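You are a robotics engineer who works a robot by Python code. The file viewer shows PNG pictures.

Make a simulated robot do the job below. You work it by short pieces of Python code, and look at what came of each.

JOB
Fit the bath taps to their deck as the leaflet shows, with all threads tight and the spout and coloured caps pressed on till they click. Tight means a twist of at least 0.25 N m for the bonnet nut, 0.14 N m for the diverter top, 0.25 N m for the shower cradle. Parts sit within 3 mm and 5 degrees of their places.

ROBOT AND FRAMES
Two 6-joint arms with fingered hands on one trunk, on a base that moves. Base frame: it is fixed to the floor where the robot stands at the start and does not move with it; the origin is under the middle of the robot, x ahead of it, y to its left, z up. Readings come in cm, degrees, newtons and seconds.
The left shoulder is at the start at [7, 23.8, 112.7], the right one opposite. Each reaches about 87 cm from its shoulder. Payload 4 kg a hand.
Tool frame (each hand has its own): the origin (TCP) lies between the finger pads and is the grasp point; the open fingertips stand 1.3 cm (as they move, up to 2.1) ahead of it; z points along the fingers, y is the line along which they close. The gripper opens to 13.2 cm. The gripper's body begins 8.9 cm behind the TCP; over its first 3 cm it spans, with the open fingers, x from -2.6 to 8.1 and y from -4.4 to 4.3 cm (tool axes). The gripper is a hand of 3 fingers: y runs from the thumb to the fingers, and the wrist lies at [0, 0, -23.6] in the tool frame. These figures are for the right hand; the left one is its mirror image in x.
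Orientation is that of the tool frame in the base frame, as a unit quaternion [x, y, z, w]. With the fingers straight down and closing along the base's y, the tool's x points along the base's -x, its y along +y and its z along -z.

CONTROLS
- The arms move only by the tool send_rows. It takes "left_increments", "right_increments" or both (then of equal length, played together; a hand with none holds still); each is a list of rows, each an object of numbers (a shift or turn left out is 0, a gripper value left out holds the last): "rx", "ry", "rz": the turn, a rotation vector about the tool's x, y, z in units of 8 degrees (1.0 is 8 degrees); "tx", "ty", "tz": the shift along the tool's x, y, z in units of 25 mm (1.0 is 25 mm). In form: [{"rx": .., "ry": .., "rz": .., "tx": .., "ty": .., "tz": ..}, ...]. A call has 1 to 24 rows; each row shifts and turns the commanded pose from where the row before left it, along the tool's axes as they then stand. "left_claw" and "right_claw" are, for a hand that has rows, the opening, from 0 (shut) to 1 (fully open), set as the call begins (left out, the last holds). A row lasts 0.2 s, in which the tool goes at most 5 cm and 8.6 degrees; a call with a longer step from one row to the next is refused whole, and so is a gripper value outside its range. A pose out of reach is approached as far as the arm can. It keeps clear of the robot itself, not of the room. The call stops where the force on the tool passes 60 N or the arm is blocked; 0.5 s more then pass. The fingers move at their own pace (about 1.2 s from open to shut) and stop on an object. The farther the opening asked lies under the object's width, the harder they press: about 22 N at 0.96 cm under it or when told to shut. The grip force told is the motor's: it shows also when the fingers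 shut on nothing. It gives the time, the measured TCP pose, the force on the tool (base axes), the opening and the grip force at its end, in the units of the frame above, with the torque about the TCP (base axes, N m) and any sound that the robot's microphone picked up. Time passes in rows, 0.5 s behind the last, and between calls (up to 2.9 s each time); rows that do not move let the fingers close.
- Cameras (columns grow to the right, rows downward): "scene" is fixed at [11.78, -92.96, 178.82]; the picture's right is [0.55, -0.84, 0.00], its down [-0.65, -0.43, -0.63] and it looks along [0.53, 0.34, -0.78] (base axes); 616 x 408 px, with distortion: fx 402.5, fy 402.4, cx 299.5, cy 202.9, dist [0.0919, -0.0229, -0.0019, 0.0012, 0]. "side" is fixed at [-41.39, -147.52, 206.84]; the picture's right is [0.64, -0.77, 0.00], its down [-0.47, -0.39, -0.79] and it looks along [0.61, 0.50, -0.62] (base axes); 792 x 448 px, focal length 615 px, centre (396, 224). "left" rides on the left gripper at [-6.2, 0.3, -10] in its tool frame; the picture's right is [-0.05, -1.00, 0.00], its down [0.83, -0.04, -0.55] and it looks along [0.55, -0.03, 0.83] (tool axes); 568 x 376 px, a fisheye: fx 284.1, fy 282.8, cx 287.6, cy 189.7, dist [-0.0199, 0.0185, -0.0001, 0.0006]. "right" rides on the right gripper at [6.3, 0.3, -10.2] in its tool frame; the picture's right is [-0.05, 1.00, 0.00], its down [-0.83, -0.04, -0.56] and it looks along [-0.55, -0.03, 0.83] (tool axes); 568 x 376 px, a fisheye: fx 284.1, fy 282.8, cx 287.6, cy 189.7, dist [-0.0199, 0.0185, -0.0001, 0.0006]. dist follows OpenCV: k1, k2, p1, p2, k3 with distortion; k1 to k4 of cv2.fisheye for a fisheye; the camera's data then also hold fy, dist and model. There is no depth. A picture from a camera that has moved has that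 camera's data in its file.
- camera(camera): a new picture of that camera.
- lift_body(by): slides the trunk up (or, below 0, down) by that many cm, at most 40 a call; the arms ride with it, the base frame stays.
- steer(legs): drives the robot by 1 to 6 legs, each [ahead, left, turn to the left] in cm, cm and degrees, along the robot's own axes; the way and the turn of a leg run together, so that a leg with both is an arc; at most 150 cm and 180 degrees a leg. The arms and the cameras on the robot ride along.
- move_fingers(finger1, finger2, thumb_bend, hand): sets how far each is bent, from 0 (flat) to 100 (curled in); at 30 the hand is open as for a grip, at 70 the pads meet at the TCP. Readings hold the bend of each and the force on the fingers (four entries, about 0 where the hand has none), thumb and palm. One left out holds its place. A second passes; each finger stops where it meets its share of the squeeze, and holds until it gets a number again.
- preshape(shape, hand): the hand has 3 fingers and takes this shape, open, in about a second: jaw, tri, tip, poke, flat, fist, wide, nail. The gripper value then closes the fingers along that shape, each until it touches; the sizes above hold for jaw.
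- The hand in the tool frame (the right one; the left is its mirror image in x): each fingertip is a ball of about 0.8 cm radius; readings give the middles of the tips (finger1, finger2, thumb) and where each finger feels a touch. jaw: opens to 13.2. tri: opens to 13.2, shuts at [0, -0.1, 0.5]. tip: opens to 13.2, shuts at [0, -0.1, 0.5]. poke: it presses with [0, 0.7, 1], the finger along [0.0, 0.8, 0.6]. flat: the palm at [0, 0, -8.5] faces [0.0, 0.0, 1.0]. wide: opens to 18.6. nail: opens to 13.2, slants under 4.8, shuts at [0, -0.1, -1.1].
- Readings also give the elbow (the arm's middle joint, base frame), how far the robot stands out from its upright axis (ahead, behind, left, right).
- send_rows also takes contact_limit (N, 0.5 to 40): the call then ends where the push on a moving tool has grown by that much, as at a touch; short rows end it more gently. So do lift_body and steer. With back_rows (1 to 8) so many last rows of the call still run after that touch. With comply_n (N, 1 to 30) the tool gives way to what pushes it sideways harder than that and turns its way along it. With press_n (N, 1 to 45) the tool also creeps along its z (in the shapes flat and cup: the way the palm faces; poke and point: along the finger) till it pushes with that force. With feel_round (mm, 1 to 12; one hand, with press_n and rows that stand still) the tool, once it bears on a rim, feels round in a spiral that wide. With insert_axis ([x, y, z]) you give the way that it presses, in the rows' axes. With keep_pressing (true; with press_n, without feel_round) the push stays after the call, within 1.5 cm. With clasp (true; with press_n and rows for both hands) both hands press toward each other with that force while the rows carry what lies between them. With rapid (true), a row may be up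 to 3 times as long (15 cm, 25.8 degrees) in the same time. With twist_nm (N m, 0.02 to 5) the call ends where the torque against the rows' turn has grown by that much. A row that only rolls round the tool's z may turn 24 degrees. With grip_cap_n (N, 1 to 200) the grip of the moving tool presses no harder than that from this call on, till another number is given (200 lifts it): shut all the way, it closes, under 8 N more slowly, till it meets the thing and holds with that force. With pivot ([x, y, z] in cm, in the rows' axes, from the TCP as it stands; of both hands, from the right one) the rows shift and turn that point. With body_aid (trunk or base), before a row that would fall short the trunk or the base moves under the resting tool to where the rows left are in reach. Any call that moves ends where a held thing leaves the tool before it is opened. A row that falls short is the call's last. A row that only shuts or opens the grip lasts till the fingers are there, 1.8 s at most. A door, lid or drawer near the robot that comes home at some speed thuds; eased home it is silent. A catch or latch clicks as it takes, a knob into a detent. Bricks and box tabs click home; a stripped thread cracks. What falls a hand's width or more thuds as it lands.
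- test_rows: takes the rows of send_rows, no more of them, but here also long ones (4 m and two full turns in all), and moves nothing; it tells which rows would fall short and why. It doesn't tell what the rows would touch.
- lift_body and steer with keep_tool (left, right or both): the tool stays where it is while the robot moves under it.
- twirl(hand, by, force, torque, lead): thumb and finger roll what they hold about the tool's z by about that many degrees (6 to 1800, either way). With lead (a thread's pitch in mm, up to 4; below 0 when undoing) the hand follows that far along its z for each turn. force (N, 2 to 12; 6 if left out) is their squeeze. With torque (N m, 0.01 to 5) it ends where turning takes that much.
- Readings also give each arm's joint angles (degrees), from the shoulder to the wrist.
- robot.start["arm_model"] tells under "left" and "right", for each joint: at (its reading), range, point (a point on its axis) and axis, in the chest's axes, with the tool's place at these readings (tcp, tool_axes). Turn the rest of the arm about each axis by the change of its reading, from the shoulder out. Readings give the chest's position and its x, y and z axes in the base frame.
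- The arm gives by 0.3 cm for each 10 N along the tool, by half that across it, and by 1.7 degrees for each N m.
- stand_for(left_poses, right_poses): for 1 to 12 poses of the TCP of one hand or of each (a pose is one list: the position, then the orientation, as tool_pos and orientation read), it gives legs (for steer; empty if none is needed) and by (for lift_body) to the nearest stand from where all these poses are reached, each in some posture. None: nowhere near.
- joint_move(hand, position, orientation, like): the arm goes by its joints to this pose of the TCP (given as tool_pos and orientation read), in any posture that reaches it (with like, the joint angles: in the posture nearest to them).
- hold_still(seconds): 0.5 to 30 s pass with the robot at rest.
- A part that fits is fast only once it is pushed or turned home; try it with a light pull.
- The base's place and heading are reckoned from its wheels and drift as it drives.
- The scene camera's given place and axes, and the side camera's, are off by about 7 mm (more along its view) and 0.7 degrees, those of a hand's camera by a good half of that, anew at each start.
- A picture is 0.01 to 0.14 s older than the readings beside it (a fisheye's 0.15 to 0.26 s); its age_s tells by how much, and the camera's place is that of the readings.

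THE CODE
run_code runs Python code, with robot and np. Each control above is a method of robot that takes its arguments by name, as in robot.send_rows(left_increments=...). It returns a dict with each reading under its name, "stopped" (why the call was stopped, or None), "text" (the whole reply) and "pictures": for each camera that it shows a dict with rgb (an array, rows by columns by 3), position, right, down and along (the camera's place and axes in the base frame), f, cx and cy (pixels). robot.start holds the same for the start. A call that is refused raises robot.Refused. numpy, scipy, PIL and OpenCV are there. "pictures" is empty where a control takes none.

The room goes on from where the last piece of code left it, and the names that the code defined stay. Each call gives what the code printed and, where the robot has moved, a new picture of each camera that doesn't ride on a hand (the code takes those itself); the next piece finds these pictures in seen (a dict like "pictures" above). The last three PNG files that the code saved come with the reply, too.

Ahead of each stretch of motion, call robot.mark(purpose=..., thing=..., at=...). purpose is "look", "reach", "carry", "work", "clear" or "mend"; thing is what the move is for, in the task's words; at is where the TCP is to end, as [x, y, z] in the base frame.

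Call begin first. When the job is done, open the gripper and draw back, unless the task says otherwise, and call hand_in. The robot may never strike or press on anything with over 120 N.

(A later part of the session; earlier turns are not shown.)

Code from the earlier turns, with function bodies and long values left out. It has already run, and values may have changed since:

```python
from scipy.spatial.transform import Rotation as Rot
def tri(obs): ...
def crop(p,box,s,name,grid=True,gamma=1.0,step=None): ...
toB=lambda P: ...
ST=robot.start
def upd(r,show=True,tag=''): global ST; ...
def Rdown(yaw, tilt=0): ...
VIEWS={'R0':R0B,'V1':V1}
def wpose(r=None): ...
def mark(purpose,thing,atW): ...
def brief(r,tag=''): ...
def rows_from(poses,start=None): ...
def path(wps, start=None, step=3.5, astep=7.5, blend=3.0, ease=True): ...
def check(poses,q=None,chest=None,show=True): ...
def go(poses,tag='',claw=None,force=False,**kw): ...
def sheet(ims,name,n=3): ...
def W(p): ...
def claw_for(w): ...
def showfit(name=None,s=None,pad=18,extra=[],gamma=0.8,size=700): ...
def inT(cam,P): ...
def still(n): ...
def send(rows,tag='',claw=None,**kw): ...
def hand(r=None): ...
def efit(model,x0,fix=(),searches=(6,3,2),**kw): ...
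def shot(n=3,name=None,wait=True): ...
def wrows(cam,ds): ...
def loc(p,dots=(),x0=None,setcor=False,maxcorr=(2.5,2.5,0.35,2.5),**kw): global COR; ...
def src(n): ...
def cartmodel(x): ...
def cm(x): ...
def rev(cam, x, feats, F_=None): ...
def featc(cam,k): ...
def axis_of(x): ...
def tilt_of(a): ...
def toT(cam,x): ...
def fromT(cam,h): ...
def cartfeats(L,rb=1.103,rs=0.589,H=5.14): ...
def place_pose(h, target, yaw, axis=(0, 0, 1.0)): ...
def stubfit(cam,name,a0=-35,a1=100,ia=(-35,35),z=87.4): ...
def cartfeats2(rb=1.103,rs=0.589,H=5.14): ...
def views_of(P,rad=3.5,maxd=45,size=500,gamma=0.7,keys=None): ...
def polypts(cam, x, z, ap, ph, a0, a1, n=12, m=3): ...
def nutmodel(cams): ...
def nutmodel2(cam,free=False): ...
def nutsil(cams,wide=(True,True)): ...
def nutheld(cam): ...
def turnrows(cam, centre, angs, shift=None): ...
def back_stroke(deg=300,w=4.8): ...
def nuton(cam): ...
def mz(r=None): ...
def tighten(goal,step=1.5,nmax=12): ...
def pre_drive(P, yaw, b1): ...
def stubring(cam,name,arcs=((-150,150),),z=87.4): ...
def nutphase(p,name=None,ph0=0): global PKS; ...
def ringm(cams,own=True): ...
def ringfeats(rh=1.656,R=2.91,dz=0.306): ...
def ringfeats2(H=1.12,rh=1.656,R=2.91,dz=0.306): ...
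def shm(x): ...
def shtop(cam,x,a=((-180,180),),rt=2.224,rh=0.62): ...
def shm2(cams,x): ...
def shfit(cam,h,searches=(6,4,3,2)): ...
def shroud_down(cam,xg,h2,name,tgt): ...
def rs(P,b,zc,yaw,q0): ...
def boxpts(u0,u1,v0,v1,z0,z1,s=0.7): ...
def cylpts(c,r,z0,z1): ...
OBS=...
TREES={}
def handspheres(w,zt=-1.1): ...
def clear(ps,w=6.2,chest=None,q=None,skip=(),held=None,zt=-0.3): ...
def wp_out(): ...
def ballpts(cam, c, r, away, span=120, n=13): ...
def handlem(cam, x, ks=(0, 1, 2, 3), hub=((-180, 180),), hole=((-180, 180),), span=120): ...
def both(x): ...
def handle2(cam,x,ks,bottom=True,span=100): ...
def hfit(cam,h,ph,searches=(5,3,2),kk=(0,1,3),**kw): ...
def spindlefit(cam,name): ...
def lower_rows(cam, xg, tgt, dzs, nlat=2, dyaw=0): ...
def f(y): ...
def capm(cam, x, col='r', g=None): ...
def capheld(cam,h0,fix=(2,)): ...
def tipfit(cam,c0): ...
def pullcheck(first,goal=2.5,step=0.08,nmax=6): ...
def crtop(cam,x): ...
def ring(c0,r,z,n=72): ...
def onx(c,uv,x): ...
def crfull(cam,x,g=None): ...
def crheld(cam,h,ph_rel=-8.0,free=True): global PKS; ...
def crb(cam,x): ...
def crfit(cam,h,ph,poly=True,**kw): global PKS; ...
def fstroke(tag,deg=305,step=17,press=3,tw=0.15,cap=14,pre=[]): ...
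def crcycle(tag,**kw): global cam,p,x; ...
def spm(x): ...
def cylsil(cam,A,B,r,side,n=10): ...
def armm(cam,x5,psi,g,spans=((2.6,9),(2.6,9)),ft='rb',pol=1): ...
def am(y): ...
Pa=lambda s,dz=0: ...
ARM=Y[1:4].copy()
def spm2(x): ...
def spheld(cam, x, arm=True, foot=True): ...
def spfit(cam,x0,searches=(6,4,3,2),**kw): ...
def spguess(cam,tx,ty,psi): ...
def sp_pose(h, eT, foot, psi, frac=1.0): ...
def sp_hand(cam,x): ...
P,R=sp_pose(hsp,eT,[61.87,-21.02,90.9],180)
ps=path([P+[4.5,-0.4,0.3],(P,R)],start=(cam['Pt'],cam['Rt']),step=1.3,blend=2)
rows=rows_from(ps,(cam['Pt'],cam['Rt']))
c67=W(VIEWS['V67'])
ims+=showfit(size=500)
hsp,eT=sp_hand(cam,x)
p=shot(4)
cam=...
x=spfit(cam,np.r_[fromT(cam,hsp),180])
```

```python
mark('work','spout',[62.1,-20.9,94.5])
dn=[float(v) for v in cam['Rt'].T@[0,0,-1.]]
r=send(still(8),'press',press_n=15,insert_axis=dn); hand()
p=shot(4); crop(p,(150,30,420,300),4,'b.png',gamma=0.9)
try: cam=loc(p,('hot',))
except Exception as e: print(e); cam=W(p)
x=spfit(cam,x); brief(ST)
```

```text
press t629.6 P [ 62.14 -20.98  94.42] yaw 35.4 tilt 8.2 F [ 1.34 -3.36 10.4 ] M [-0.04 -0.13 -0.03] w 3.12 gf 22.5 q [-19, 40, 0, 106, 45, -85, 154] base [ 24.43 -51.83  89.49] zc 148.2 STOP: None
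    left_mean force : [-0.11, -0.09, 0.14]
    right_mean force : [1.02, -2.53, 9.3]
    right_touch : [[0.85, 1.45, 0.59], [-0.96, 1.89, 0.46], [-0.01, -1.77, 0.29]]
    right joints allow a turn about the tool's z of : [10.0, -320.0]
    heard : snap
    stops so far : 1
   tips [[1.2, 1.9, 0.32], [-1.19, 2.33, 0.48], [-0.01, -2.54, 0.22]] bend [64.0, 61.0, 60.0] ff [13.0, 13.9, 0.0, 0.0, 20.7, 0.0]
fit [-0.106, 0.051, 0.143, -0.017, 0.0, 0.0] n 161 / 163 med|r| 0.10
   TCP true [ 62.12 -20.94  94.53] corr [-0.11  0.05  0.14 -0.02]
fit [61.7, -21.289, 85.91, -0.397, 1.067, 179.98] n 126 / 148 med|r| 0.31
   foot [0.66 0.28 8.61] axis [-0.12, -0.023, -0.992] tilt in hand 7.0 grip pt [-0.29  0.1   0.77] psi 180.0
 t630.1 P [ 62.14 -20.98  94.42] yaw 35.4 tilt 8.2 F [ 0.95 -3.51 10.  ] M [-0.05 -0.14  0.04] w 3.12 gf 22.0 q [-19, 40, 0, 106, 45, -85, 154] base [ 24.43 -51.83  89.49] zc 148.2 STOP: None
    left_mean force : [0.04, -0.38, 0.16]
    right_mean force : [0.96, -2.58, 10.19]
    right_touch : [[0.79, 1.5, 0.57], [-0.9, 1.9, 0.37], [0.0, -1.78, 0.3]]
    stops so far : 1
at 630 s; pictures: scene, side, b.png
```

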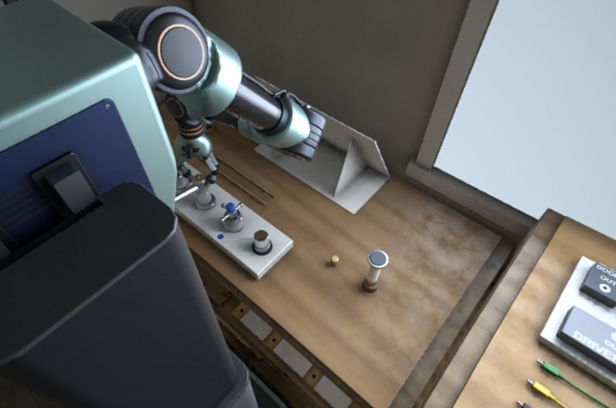

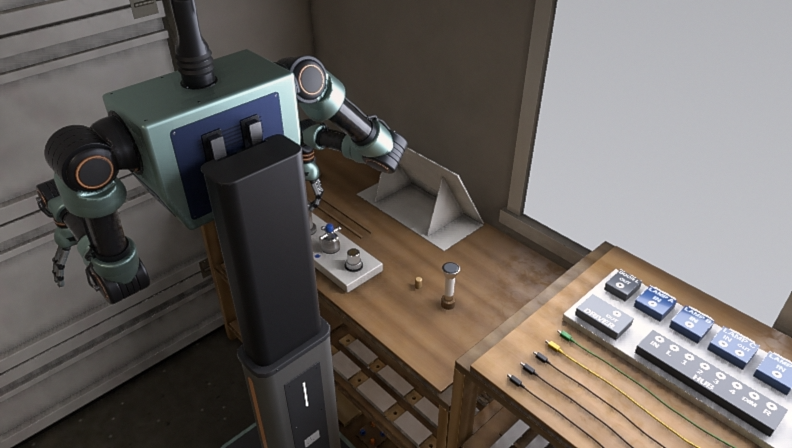

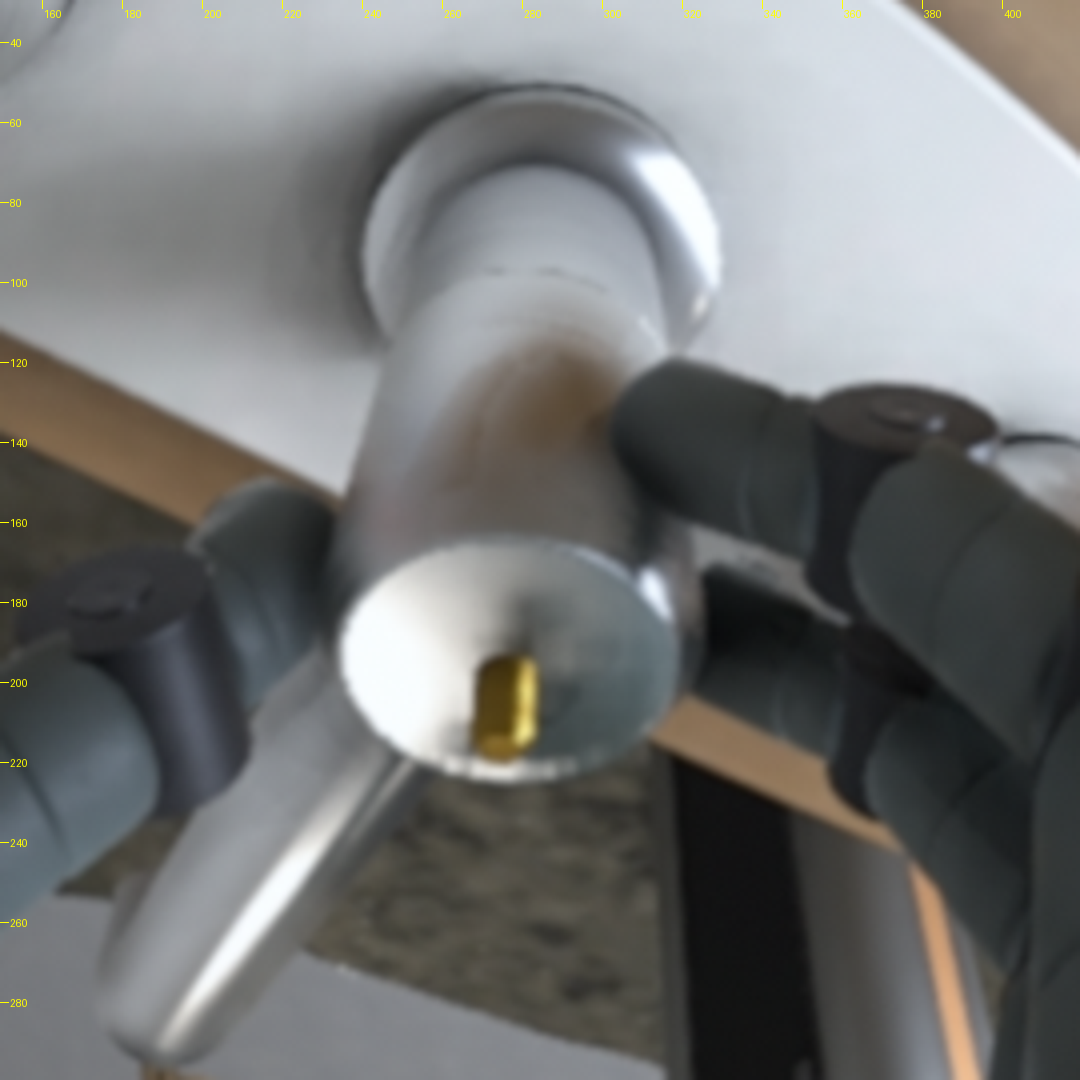

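```python
r=send(wrows(cam,[[0,-0.02,0.3],[0,-0.02,0.3]])+still(2),'ease')
for i in range(5):
    fz=toB(r['right_mean force'])[2]
    if fz<-6.3: break
    r=upd(robot.send_rows(right_increments=wrows(cam,[[0,0,float(np.clip((fz+7)*0.04,0.05,0.25))]])+still(2)),show=False); print('  Fz %.1f z %.2f'%(toB(r['right_mean force'])[2],wpose()[0][2]),r.get('heard',''))
p=shot(3,wait=False)
try: cam=loc(p,('hot',))
except Exception as e: print(e); cam=W(p)
x=spfit(cam,x); brief(ST)
```

```text
ease t631.0 P [ 62.13 -20.97  94.62] yaw 35.3 tilt 8.3 F [ 1.66  0.41 -2.1 ] M [ 0.05 -0.1  -0.06] w 3.09 gf 21.8 q [-20, 40, 0, 106, 46, -85, 154] base [ 24.43 -51.83  89.49] zc 148.2 STOP: None
    left_mean force : [-0.22, 0.1, -0.43]
    right_mean force : [1.8, -0.85, -1.51]
    right_touch : [[0.8, 1.49, 0.54], [-0.97, 1.95, 0.42], [0.03, -1.81, 0.28]]
    right joints allow a turn about the tool's z of : [10.0, -320.0]
    stops so far : 1
  Fz -7.2 z 94.66 
fit [-0.011, 0.017, 0.042, 0.041, 0.0, 0.0] n 164 / 166 med|r| 0.11
   TCP true [ 62.14 -20.96  94.64] corr [-0.01  0.02  0.04  0.04]
fit [61.698, -21.289, 85.912, -0.441, 1.133, 179.401] n 129 / 148 med|r| 0.32
   foot [0.71 0.27 8.71] axis [-0.123, -0.024, -0.992] tilt in hand 7.2 grip pt [-0.27  0.08  0.87] psi 179.4
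 t631.7 P [ 62.15 -20.98  94.66] yaw 35.1 tilt 8.5 F [ 0.09 -0.69 -7.8 ] M [ 0.03 -0.08 -0.01] w 3.08 gf 21.9 q [-20, 40, 0, 107, 46, -85, 155] base [ 24.43 -51.83  89.49] zc 148.2 STOP: None
    left_mean force : [0.07, 0.28, 0.41]
    right_mean force : [-0.63, -0.26, -7.25]
    right_touch : [[0.8, 1.52, 0.49], [-0.83, 1.74, 0.37], [-0.05, -1.85, 0.25]]
    right joints allow a turn about the tool's z of : [10.0, -320.0]
    stops so far : 1
at 632 s; pictures: scene, side
```

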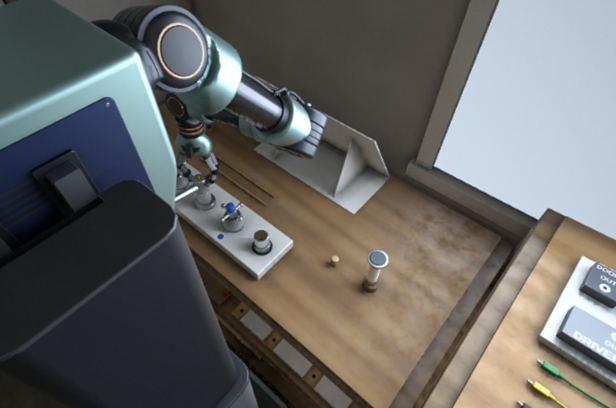

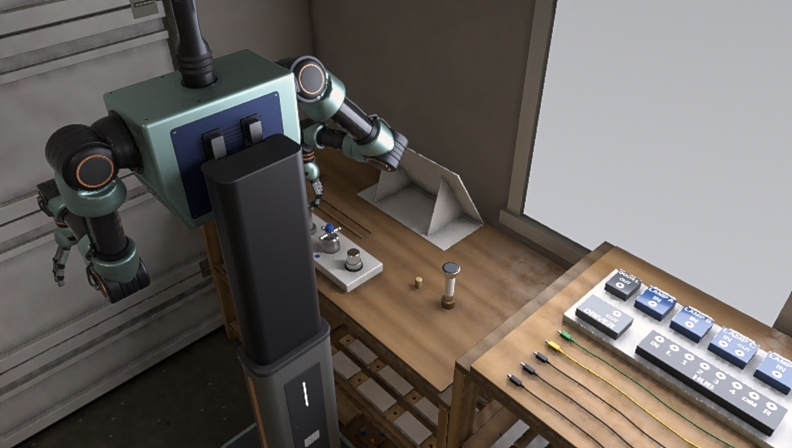

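```python
ims=views_of([68.1,0.3,82.6],rad=2.4,maxd=40,size=500,keys=['V27','V26','V60','V59','V38','V39','V37','V68','V58','V53','V36','V43'],gamma=0.8)
sheet(ims[:12],'a.png',4)
ks=['V60','V44','V90','V27','V_hothandle']; cs=[W(VIEWS[k]) for k in ks]
print(tri([(cs[0],(77.5,102.5)),(cs[1],(227.5,122)),(cs[2],(453,83)),(cs[3],(373.5,324.5)),(cs[4],(424.5,70.5))]))
```

```text
[('V60', 18), ('V27', 21), ('V59', 23), ('V43', 24), ('V68', 25), ('V58', 26), ('V26', 28), ('V38', 30), ('V39', 31), ('V37', 33), ('V36', 35), ('V53', 40)]
(array([68.15,  0.35, 84.01]), [array([-1. , -2.7]), array([-0.1,  0.4]), array([-0.2,  1.1]), array([-1.5,  0.4]), array([ 0.3, -2. ])])
at 632 s; pictures: a.png
```

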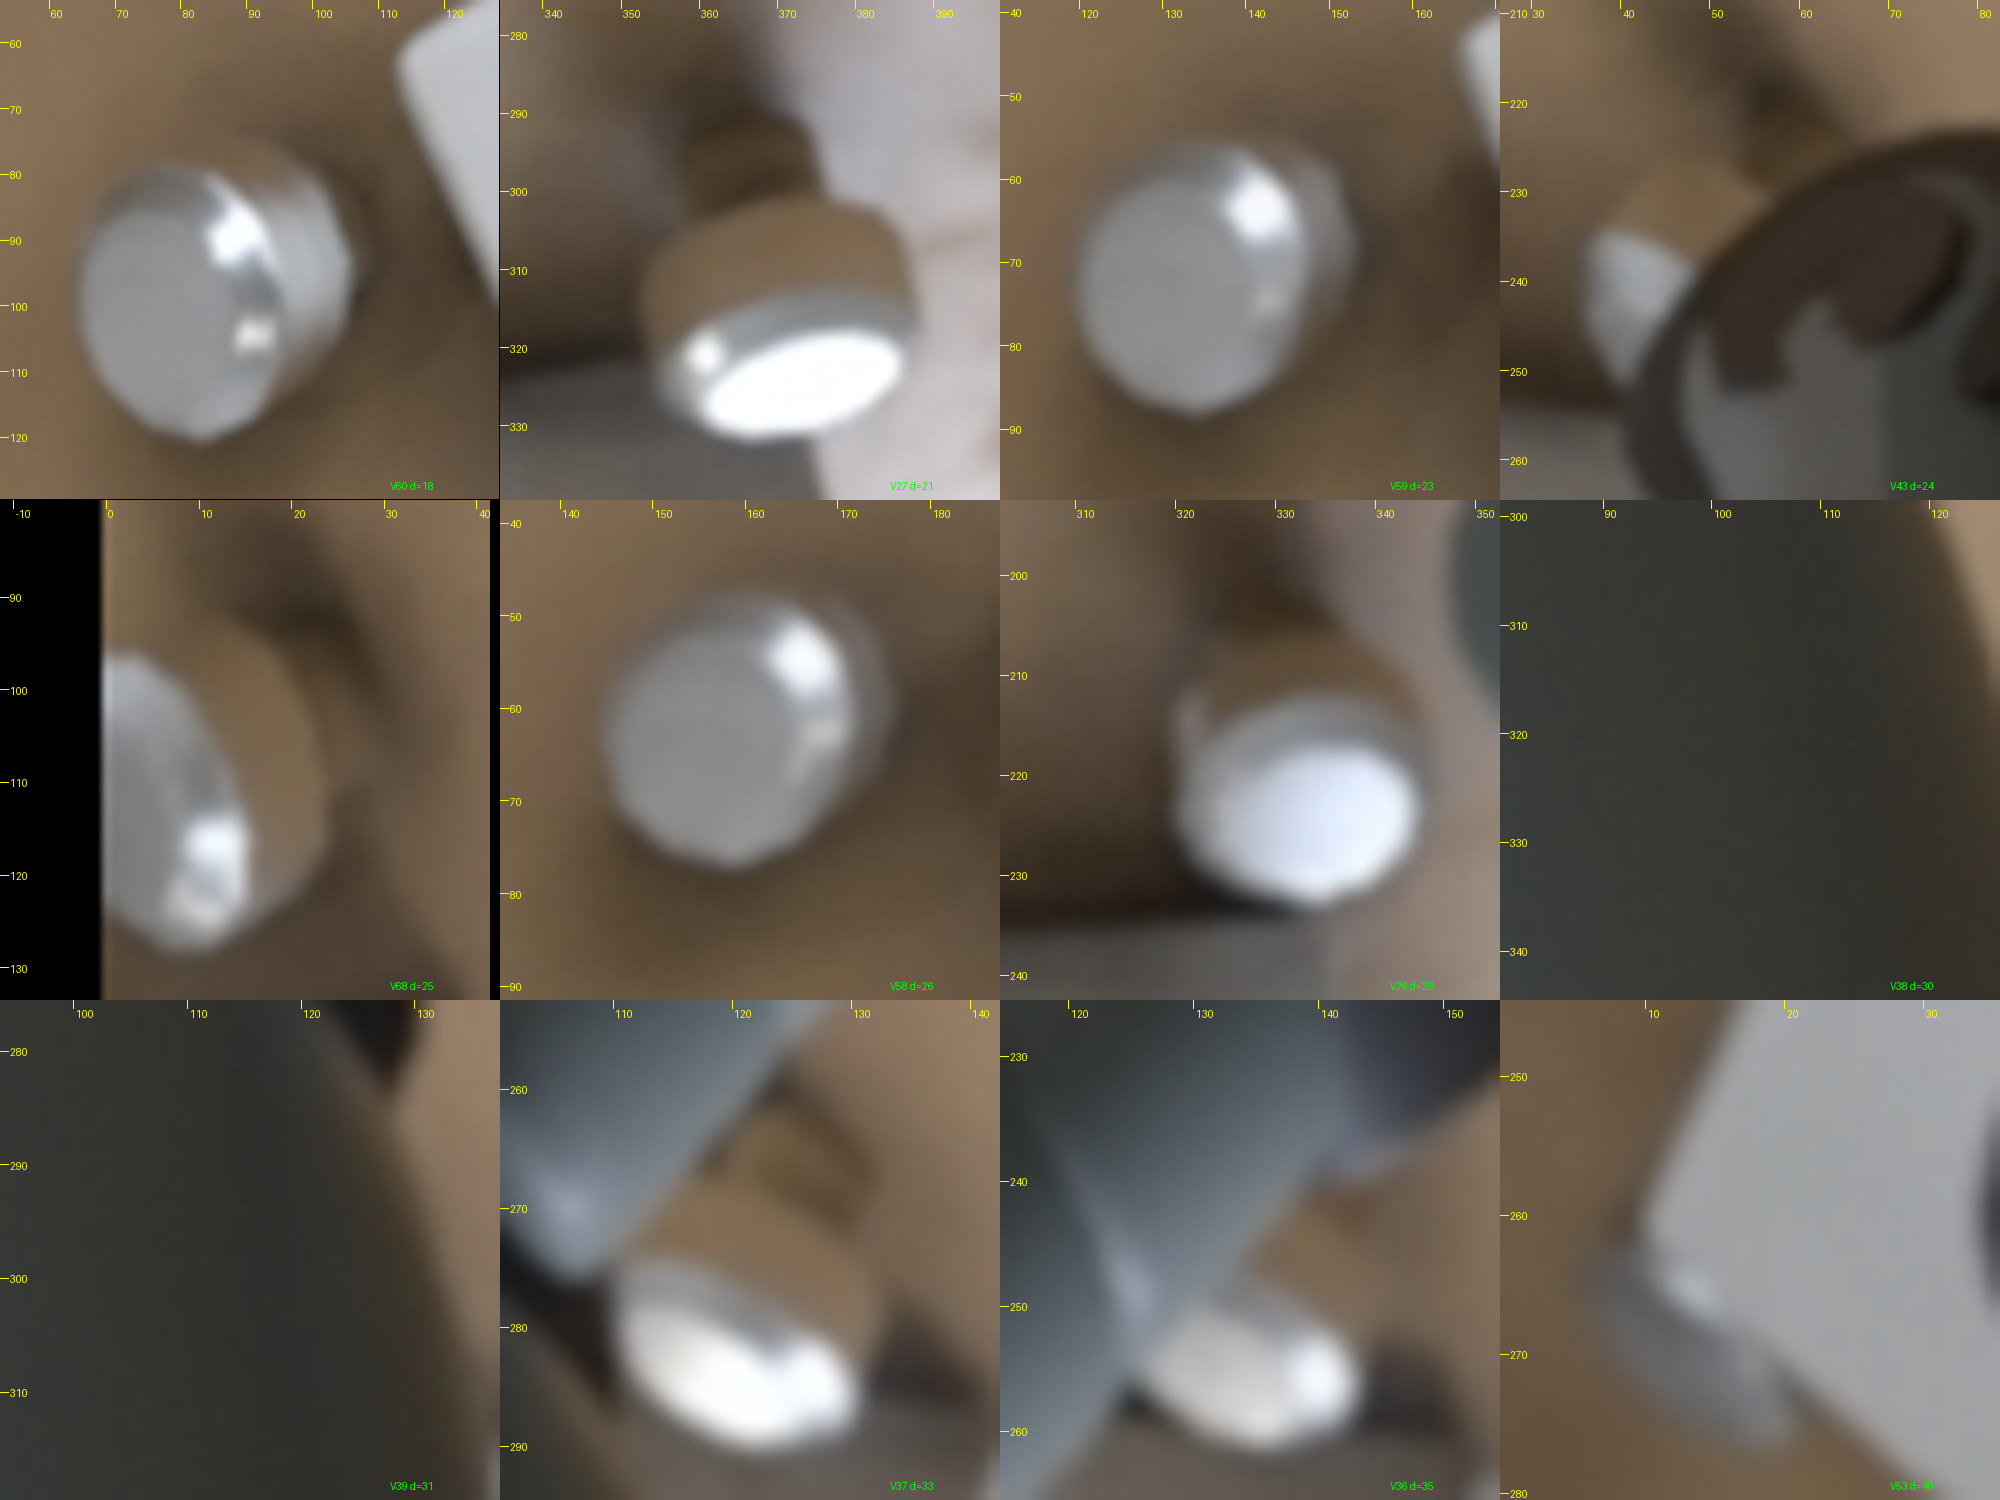

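```python
OBS['spout']=np.r_[cylpts([61.85,-21.2],1.9,86,95.6),cylpts([61.85,-21.2],0.3,95.6,96.6),boxpts(48.6,60,-22.4,-20,91,95.1)]; TREES.pop('spout',None)
OBS['deck']=np.r_[OBS['deck'],boxpts(54.8,68.8,-3.1,-3.1,81.3,84.4)]; TREES.pop('deck',None)
def jawspheres(w,zt=0.5):
    S=[]
    for xs_,sg in (((1.2,-1.2),1),((0,),-1)):
        for x_ in xs_:
            pts=np.array([[x_,sg*(w/2+0.8),0.5],[x_,sg*(w/2+1.9),-1.6],[x_,sg*(w/4+4.5),-4.7],[x_,sg*3.7,-10]])
            for a,b,r_ in zip(pts[:-1],pts[1:],(0.9,1.05,1.15)):
                for t in np.linspace(0,1,4): S.append(np.r_[a+(b-a)*t,r_])
    for x_ in (-0.6,2.5,6.1):
        for y_ in ((-2.4,2.4) if x_<3 else (-0.6,0.6)):
            for z_ in (-10.9,-13): S.append([x_,y_,z_,2.0])
    for z_ in (-16,-19,-22,-25): S.append([0,0,z_,4.8])
    return np.array(S)
nailspheres=handspheres; handspheres=jawspheres
P0=cam['Pt']; up=P0+[0,0,4.1]
ps=path([[64,-15,99],[68.15,-1,95],([68.15,0.35,87.2],108)],start=(up,Rdown(36)),step=3.0,astep=8.2)
Q=clear(ps,w=4.4)
low=[(np.array([68.15,0.35,z]),Rdown(108)) for z in (85.5,84.5,83.6)]
Q2=clear(low,w=4.2,q=Q[-1])
rows=rows_from([(P0+[0,0,2],Rdown(35.5,-4)),(up,Rdown(36))]+ps+low,(cam['Pt'],cam['Rt']))
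print(len(rows),robot.test_rows(right_increments=rows)['text'][:500])
print(cam['Rt'],Rdown(35.5,-8))
```

```text
check n 11 err 0.01 qmin [-20.  19.  39.  18. -95.  56.] qmax [ 30.  42. 116.  39. -71. 157.] qend [ 30.  19.  39.  18. -71.  56.] elbow zmin 121
{'hot': (2.3, 4, [0.0, -3.0, 0.0]), 'deck': (2.5, 10, [0.0, -3.0, 0.0]), 'spout': (1.7, 0, [-1.0, 3.0, 0.0])}
check n 3 err 0.40 qmin [ 34.  18.  16.  16. -66.  51.] qmax [ 40.  19.  29.  17. -58.  54.] qend [ 40.  18.  16.  16. -58.  51.] elbow zmin 125
{'hot': (2.6, 0, [0.0, -6.0, -5.0]), 'deck': (1.3, 2, [0.0, -4.0, -2.0])}
16 every row is in reach
right fingertips at the last pose, as now bent (base frame): [[68.8, -7.9, 83.2], [69.6, -10.2, 83.2], [64.8, -9.9, 83.3]]
[[ 0.81  0.57 -0.13]
 [ 0.57 -0.82 -0.06]
 [-0.14 -0.03 -0.99]] [[ 0.81  0.58 -0.11]
 [ 0.58 -0.81 -0.08]
 [-0.14  0.   -0.99]]
at 632 s; pictures: scene, side
```

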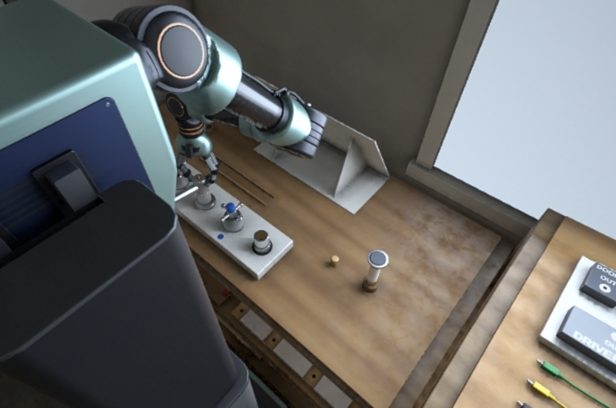

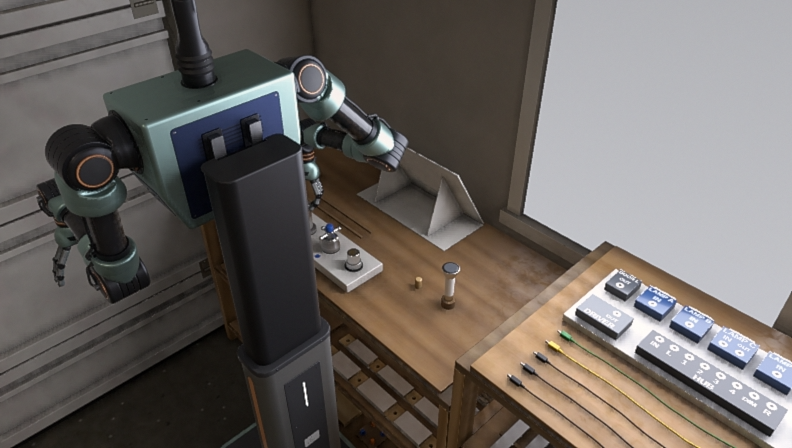

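```python
P0=cam['Pt']; up=np.array([61.9,-21.1,P0[2]+4.1])
mark('clear','spout',up)
ps=path([P0+[0,0,2.0],(up,Rdown(38))],start=(P0,cam['Rt']),step=1.3,astep=3,blend=1)
rows=wrows(cam,[[0,0,-0.2],[0,0,0],[0,0,0.2]])+rows_from(ps,(P0,cam['Rt']))
r=send(rows,'release',claw=claw_for(5.2)); hand()
p=shot(4,'Vspoutdone'); crop(p,(0,0,568,376),2,'b.png',gamma=0.9)
try: cam=loc(p,('hot',),setcor=True)
except Exception as e: print(e); cam=W(p)
x=spfit(cam,[61.8,-21.2,85.95,0,0,180]); showfit('a.png')
```

```text
release t633.8 P [ 61.83 -21.2   98.87] yaw 38.2 tilt 0.4 F [ 0.39 -0.66  0.5 ] M [-0.01 -0.02 -0.01] w 5.19 gf 0.0 q [-23, 43, 0, 119, 38, -89, 161] base [ 24.43 -51.83  89.49] zc 148.2 STOP: None
    right joints allow a turn about the tool's z of : [10.0, -330.0]
    stops so far : 1
   tips [[1.14, 3.41, 0.4], [-1.2, 3.45, 0.48], [-0.05, -3.48, 0.43]] bend [54.0, 54.0, 54.0] ff [0.1, 0.0, 0.0, 0.0, 0.0, 0.0]
fit [-0.089, 0.119, 0.038, 0.111, 0.0, 0.0] n 199 / 200 med|r| 0.09
   TCP true [ 61.81 -21.09  98.89] corr [-0.09  0.12  0.04  0.11]
fit [62.105, -21.452, 86.48, -2.516, -0.307, 178.405] n 121 / 148 med|r| 0.30
   foot [-0.01  0.4  12.41] axis [0.025, -0.032, -0.999] tilt in hand 2.3 grip pt [0.19 0.14 4.52] psi 178.4
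at 634 s; pictures: scene, side, b.png, a.png
```

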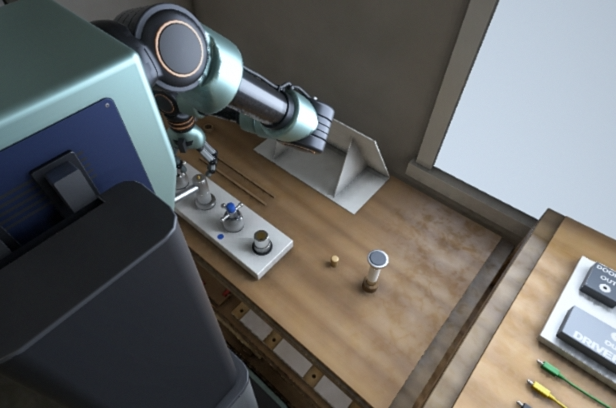

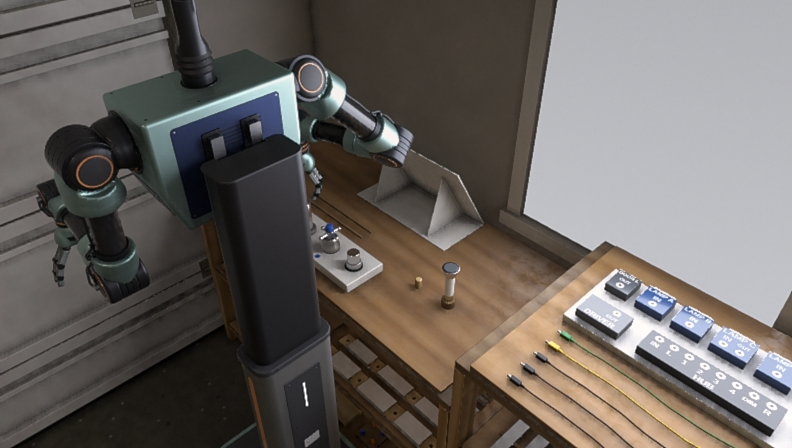

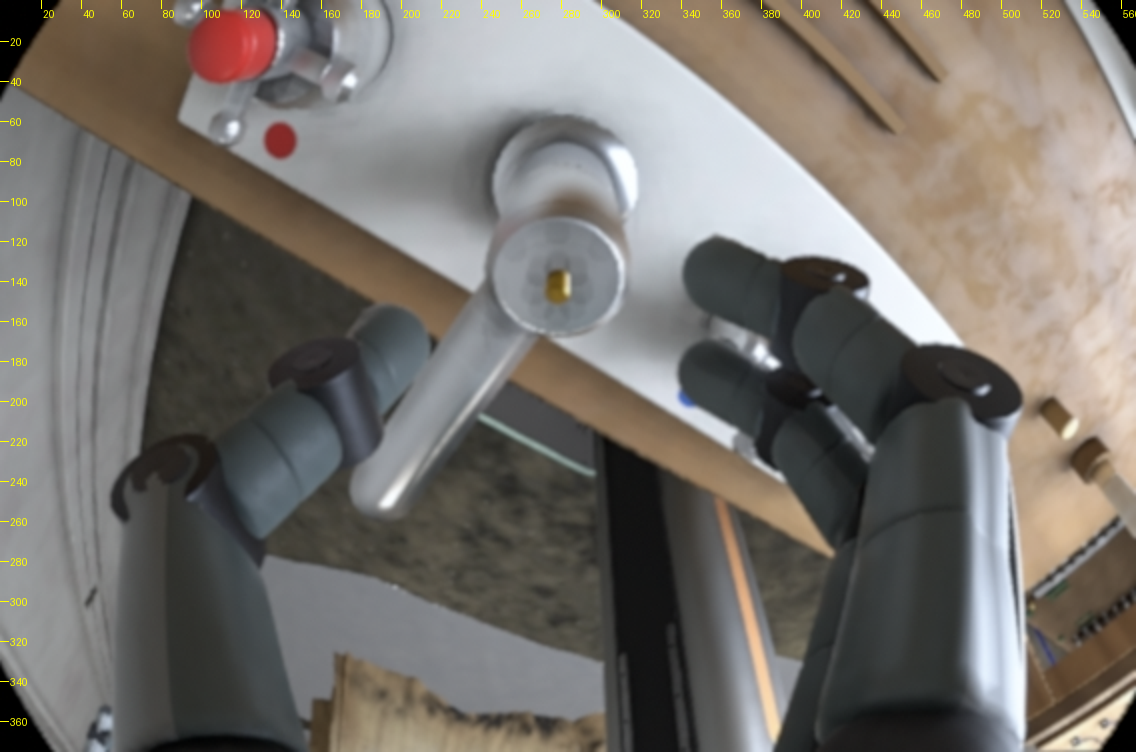

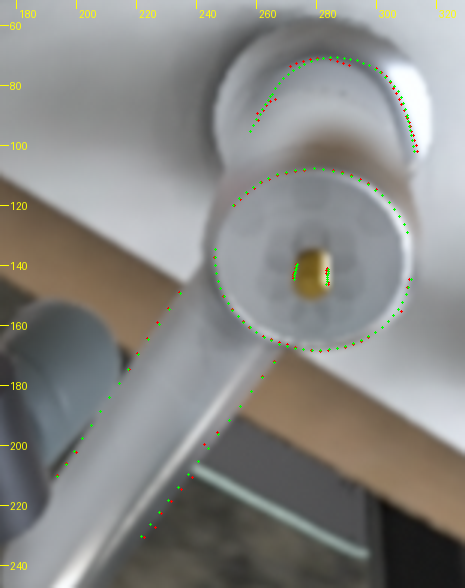

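```python
def sptop(cam,x,stud=True,arcs=((-180,180),)):
    o=rev(cam,x,[('a',0,x[5],a0,a1) for a0,a1 in arcs])
    if stud: o+=rev(cam,x,[('a',0,x[6],-70,70,'rb',-1),('a',x[7],x[6],110,250,'rb',-1),('s',0.15,x[6],0.6,x[6],1,'rb',-1),('s',0.15,x[6],0.6,x[6],-1,'rb',-1)])
    return o
xt=efit(lambda x:sptop(cam,x),[61.85,-21.2,95.6,0,0,1.577,0.28,0.9],fix=[2,3,4],searches=(4,3,2)); ims=showfit(size=600)
xa=efit(lambda y:armm(cam,[xt[0],xt[1],85.95,0,0],y[0],ARM,spans=((3.2,8.5),(3.2,8.5))),[180.],searches=(4,3,2),minmag=1.0)
c3=W(VIEWS['Vspout3']); x3=efit(lambda x:sptop(c3,x),[71.55,-61.24,90.9,0,0,1.577,0.28,0.9],fix=[2,3,4],searches=(4,3,2)); ims+=showfit(size=600); sheet(ims,'a.png',2)
```

```text
fit [61.863, -21.145, 95.6, 0.0, 0.0, 1.636, 0.247, 0.869] n 131 / 144 med|r| 0.24
fit [179.314] n 22 / 28 med|r| 0.71
fit [71.537, -61.213, 90.9, 0.0, 0.0, 1.549, 0.276, 0.877] n 136 / 144 med|r| 0.36
at 634 s; pictures: a.png
```

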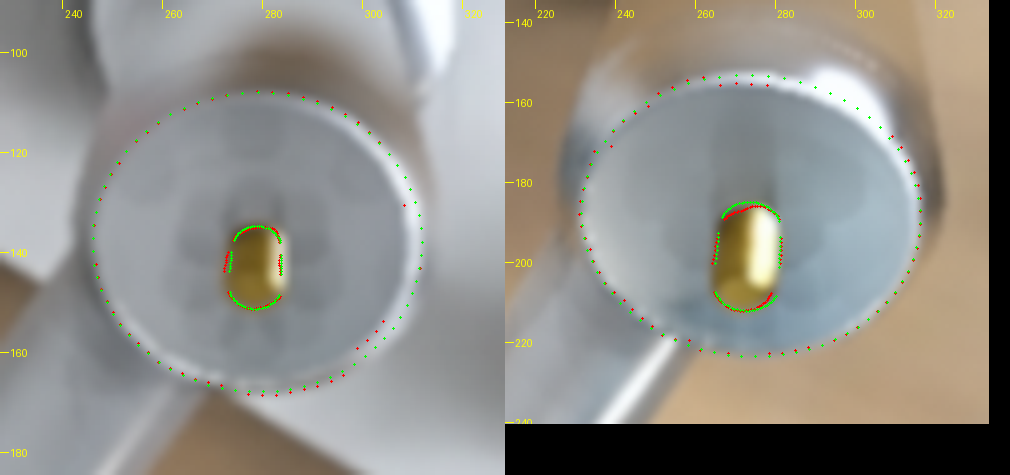

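```python
mark('reach','diverter top',[68.15,0.35,83.6])
ps=path([[64,-15,99.2],[68.15,-1,95.5],([68.15,0.35,90.3],108)],step=3.0,astep=8.2)
Q=clear(ps,w=4.4)
r=go(ps,'to divtop',claw=claw_for(4.4))
r=upd(robot.lift_body(by=-3),tag='trunk'); hand()
p=shot(4,'Vdiv'); cam=W(p); crop(p,(0,0,568,376),2,'b.png',gamma=0.8); crop(p,(230,80,330,180),8,'a.png',gamma=0.8); print(cam['Pt'])
```

```text
check n 10 err 0.00 qmin [-19.  21.  49.  19. -96.  58.] qmax [ 27.  41. 116.  38. -79. 155.] qend [ 27.  21.  49.  19. -79.  58.] elbow zmin 121
{'hot': (2.6, 4, [0.0, -3.0, 0.0]), 'spout': (1.8, 0, [-1.0, 3.0, 0.0])}
to divtop t637.2 P [68.25  0.62 90.21] yaw 108.1 tilt 0.0 F [0.12 0.62 0.1 ] M [ 0.    0.   -0.01] w 4.37 gf 0.0 q [26, 21, 0, 50, 20, -79, 58] base [ 24.4  -51.79  89.6 ] zc 148.2 STOP: None
    right joints allow a turn about the tool's z of : [110.0, -230.0]
    stops so far : 1
trunk t638.3 P [68.1   0.46 87.39] yaw 108.1 tilt 0.0 F [0.79 0.1  0.2 ] M [ 0.03  0.01 -0.01] w 4.37 gf 0.0 q [26, 21, 0, 51, 20, -79, 58] base [ 24.4  -51.79  89.6 ] zc 145.3 STOP: None
    stops so far : 1
   tips [[1.19, 3.05, 0.57], [-1.24, 3.0, 0.48], [0.03, -3.17, 0.37]] bend [57.0, 57.0, 57.0] ff [0.0, 0.0, 0.0, 0.0, 0.1, 0.0]
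[68.35  0.54 87.46]
at 639 s; pictures: scene, side, b.png, a.png
```

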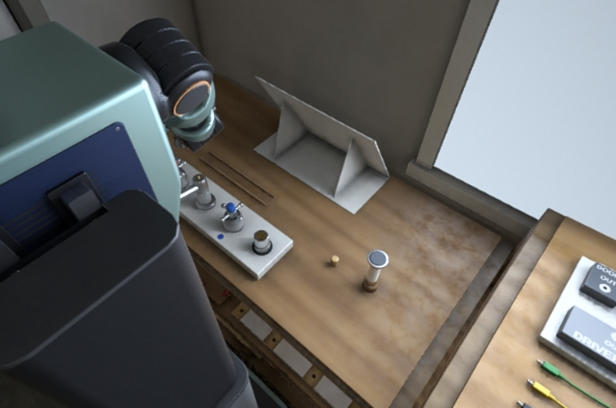

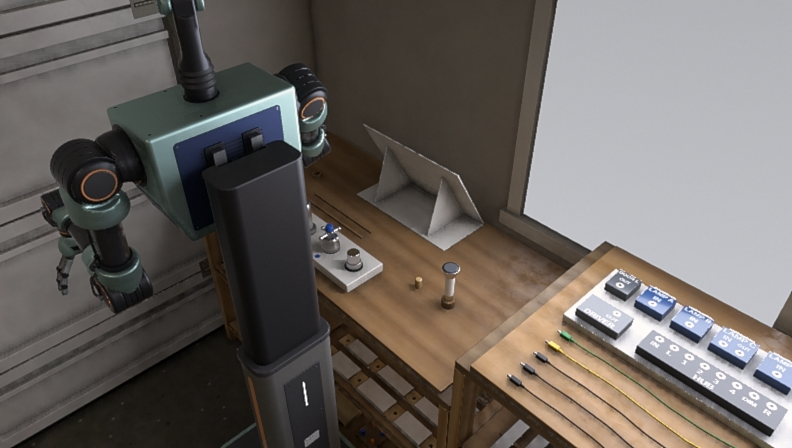

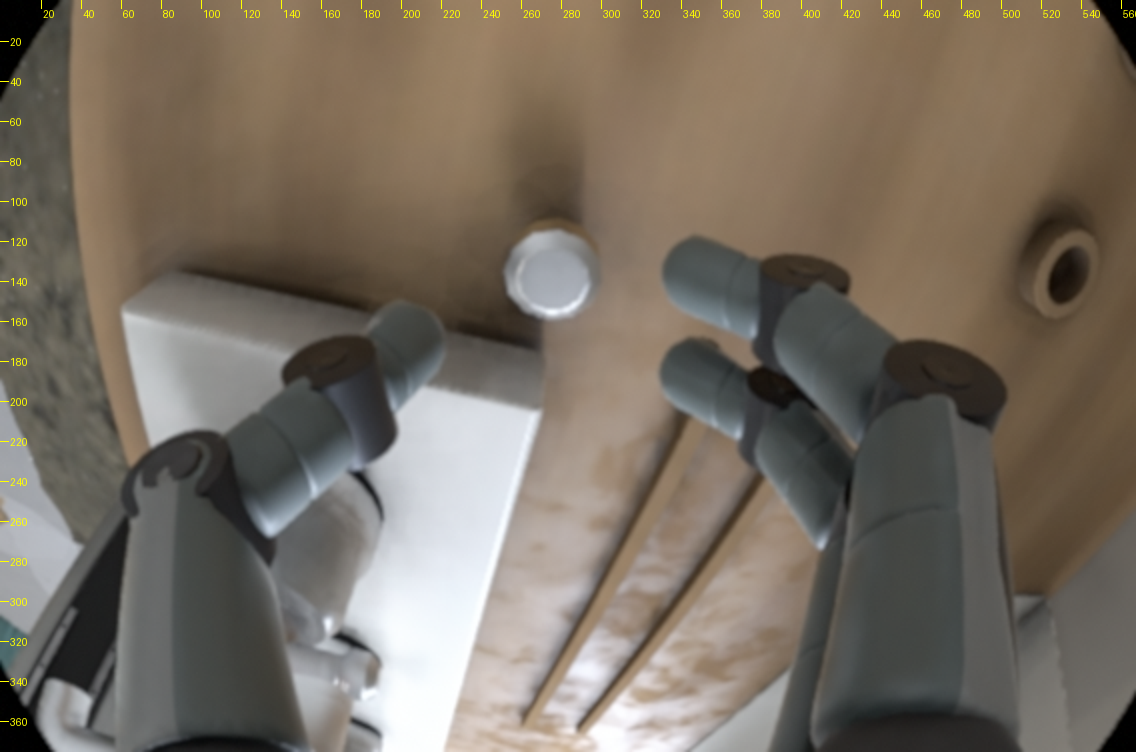

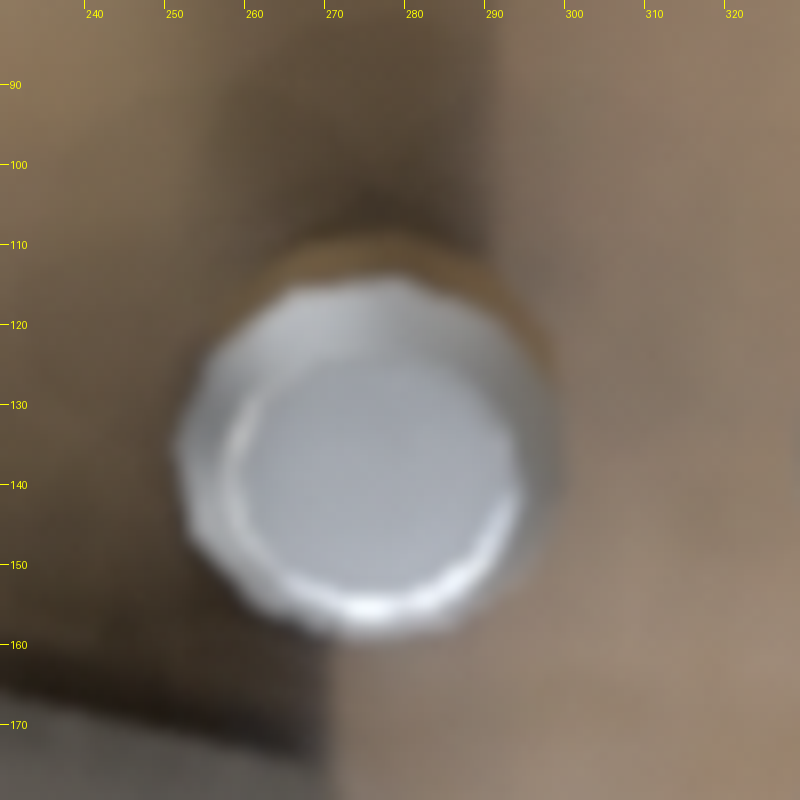

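```python
c27=W(VIEWS['V27']); c60=W(VIEWS['V60'])
def dv27(y):
    # y: u,v, h top, r top, z shoulder, r knob, z under, r stem
    x=[y[0],y[1],81.25,0,0]
    return rev(c27,x,[('a',y[2],y[3],-180,180),('a',y[4],y[5],-50,50,'rb',1),('a',y[6],y[5],-60,60),('s',y[6]+0.1,y[5],y[4]-0.1,y[5],1),('s',y[6]+0.1,y[5],y[4]-0.1,y[5],-1),('a',0,y[7],-60,60),('s',0.1,y[7],0.8,y[7],-1)])
y=efit(dv27,[68.15,0.35,2.75,0.95,2.35,1.25,1.3,0.68],searches=(4,3,2),minmag=0.8); ims=showfit(size=600)
PKS={}
def dvm(cam,x,a0=-180,a1=179,ft='rb',pol=1):
    # x: shoulder centre, tilts, phase, apothem
    return [(cam,featc(cam,ft),polypts(cam,x,0,x[6],x[5],a0,a1,m=4),pol)]
x=efit(lambda x:dvm(cam,x),[68.3,0.4,81.25+y[4],0,0,120,1.22],fix=[2,3,4],searches=(5,3,2),minmag=0.8); ims+=showfit(size=600); sheet(ims,'a.png',2); print(inT(cam,x[:3]))
```

```text
fit [68.236, 0.183, 2.705, 0.926, 2.375, 1.234, 1.381, 0.656] n 162 / 164 med|r| 0.20
fit [68.264, 0.37, 83.625, 0.0, 0.0, 112.849, 1.253] n 48 / 48 med|r| 0.24
[-0.13 -0.13  3.83]
at 639 s; pictures: a.png
```

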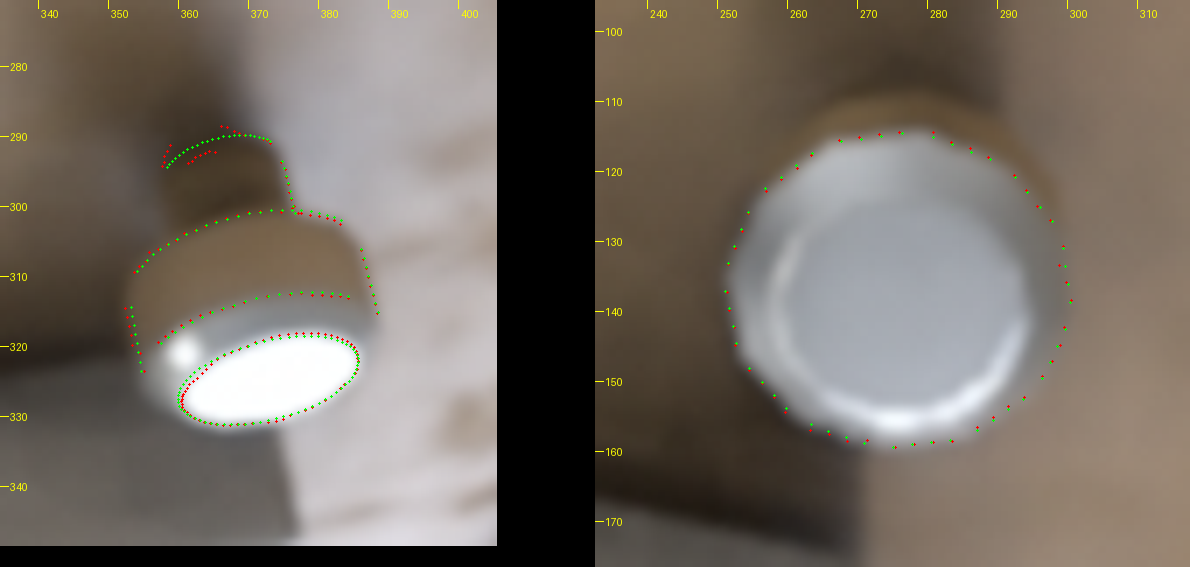

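```python
DV=dict(ap=1.25,zs=2.375,zu=1.38,h=2.7,rt=0.93,rs=0.66); ph=x[5]
Rg=Rdown(ph); tgt=np.array([x[0],x[1],83.6])-Rg@[0.0,0.15,0]
ps=path([tgt+[0,0,2.2],(tgt,Rg)],start=(cam['Pt'],cam['Rt']),step=1.0,blend=0.8)
check(ps)
r=send(rows_from(ps,(cam['Pt'],cam['Rt'])),'down',claw=claw_for(3.8),contact_limit=3); hand()
p=shot(4,'Vdiv2'); cam=W(p); crop(p,(170,80,400,260),5,'b.png',gamma=0.8)
PKS={}; x=efit(lambda x:dvm(cam,x),x,fix=[3,4,6],searches=(6,3,2),minmag=0.8); showfit('a.png'); print(inT(cam,x[:3]),cam['Pt'])
```

```text
check n 5 err 0.00 qmin [ 27.  19.  36.  18. -78.  50.] qmax [ 31.  21.  48.  19. -70.  57.] qend [ 31.  19.  36.  18. -70.  50.] elbow zmin 120
down t641.0 P [68.01  0.3  83.54] yaw 112.6 tilt 0.3 F [-0.3  -0.04 -0.1 ] M [ 0.01 -0.02  0.  ] w 3.7 gf 0.1 q [30, 20, 0, 38, 18, -70, 51] base [ 24.4  -51.79  89.6 ] zc 145.3 STOP: None
    right joints allow a turn about the tool's z of : [120.0, -220.0]
    stops so far : 1
   tips [[1.19, 2.63, 0.53], [-1.23, 2.71, 0.54], [-0.02, -2.99, 0.57]] bend [58.0, 58.0, 59.0] ff [0.0, 0.1, 0.0, 0.1, 0.1, 0.0]
fit [68.238, 0.282, 83.608, 0.0, 0.0, 112.505, 1.253] n 46 / 48 med|r| 0.30
[ 0.    0.16 -0.09] [68.09  0.22 83.52]
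at 642 s; pictures: scene, side, b.png, a.png
```

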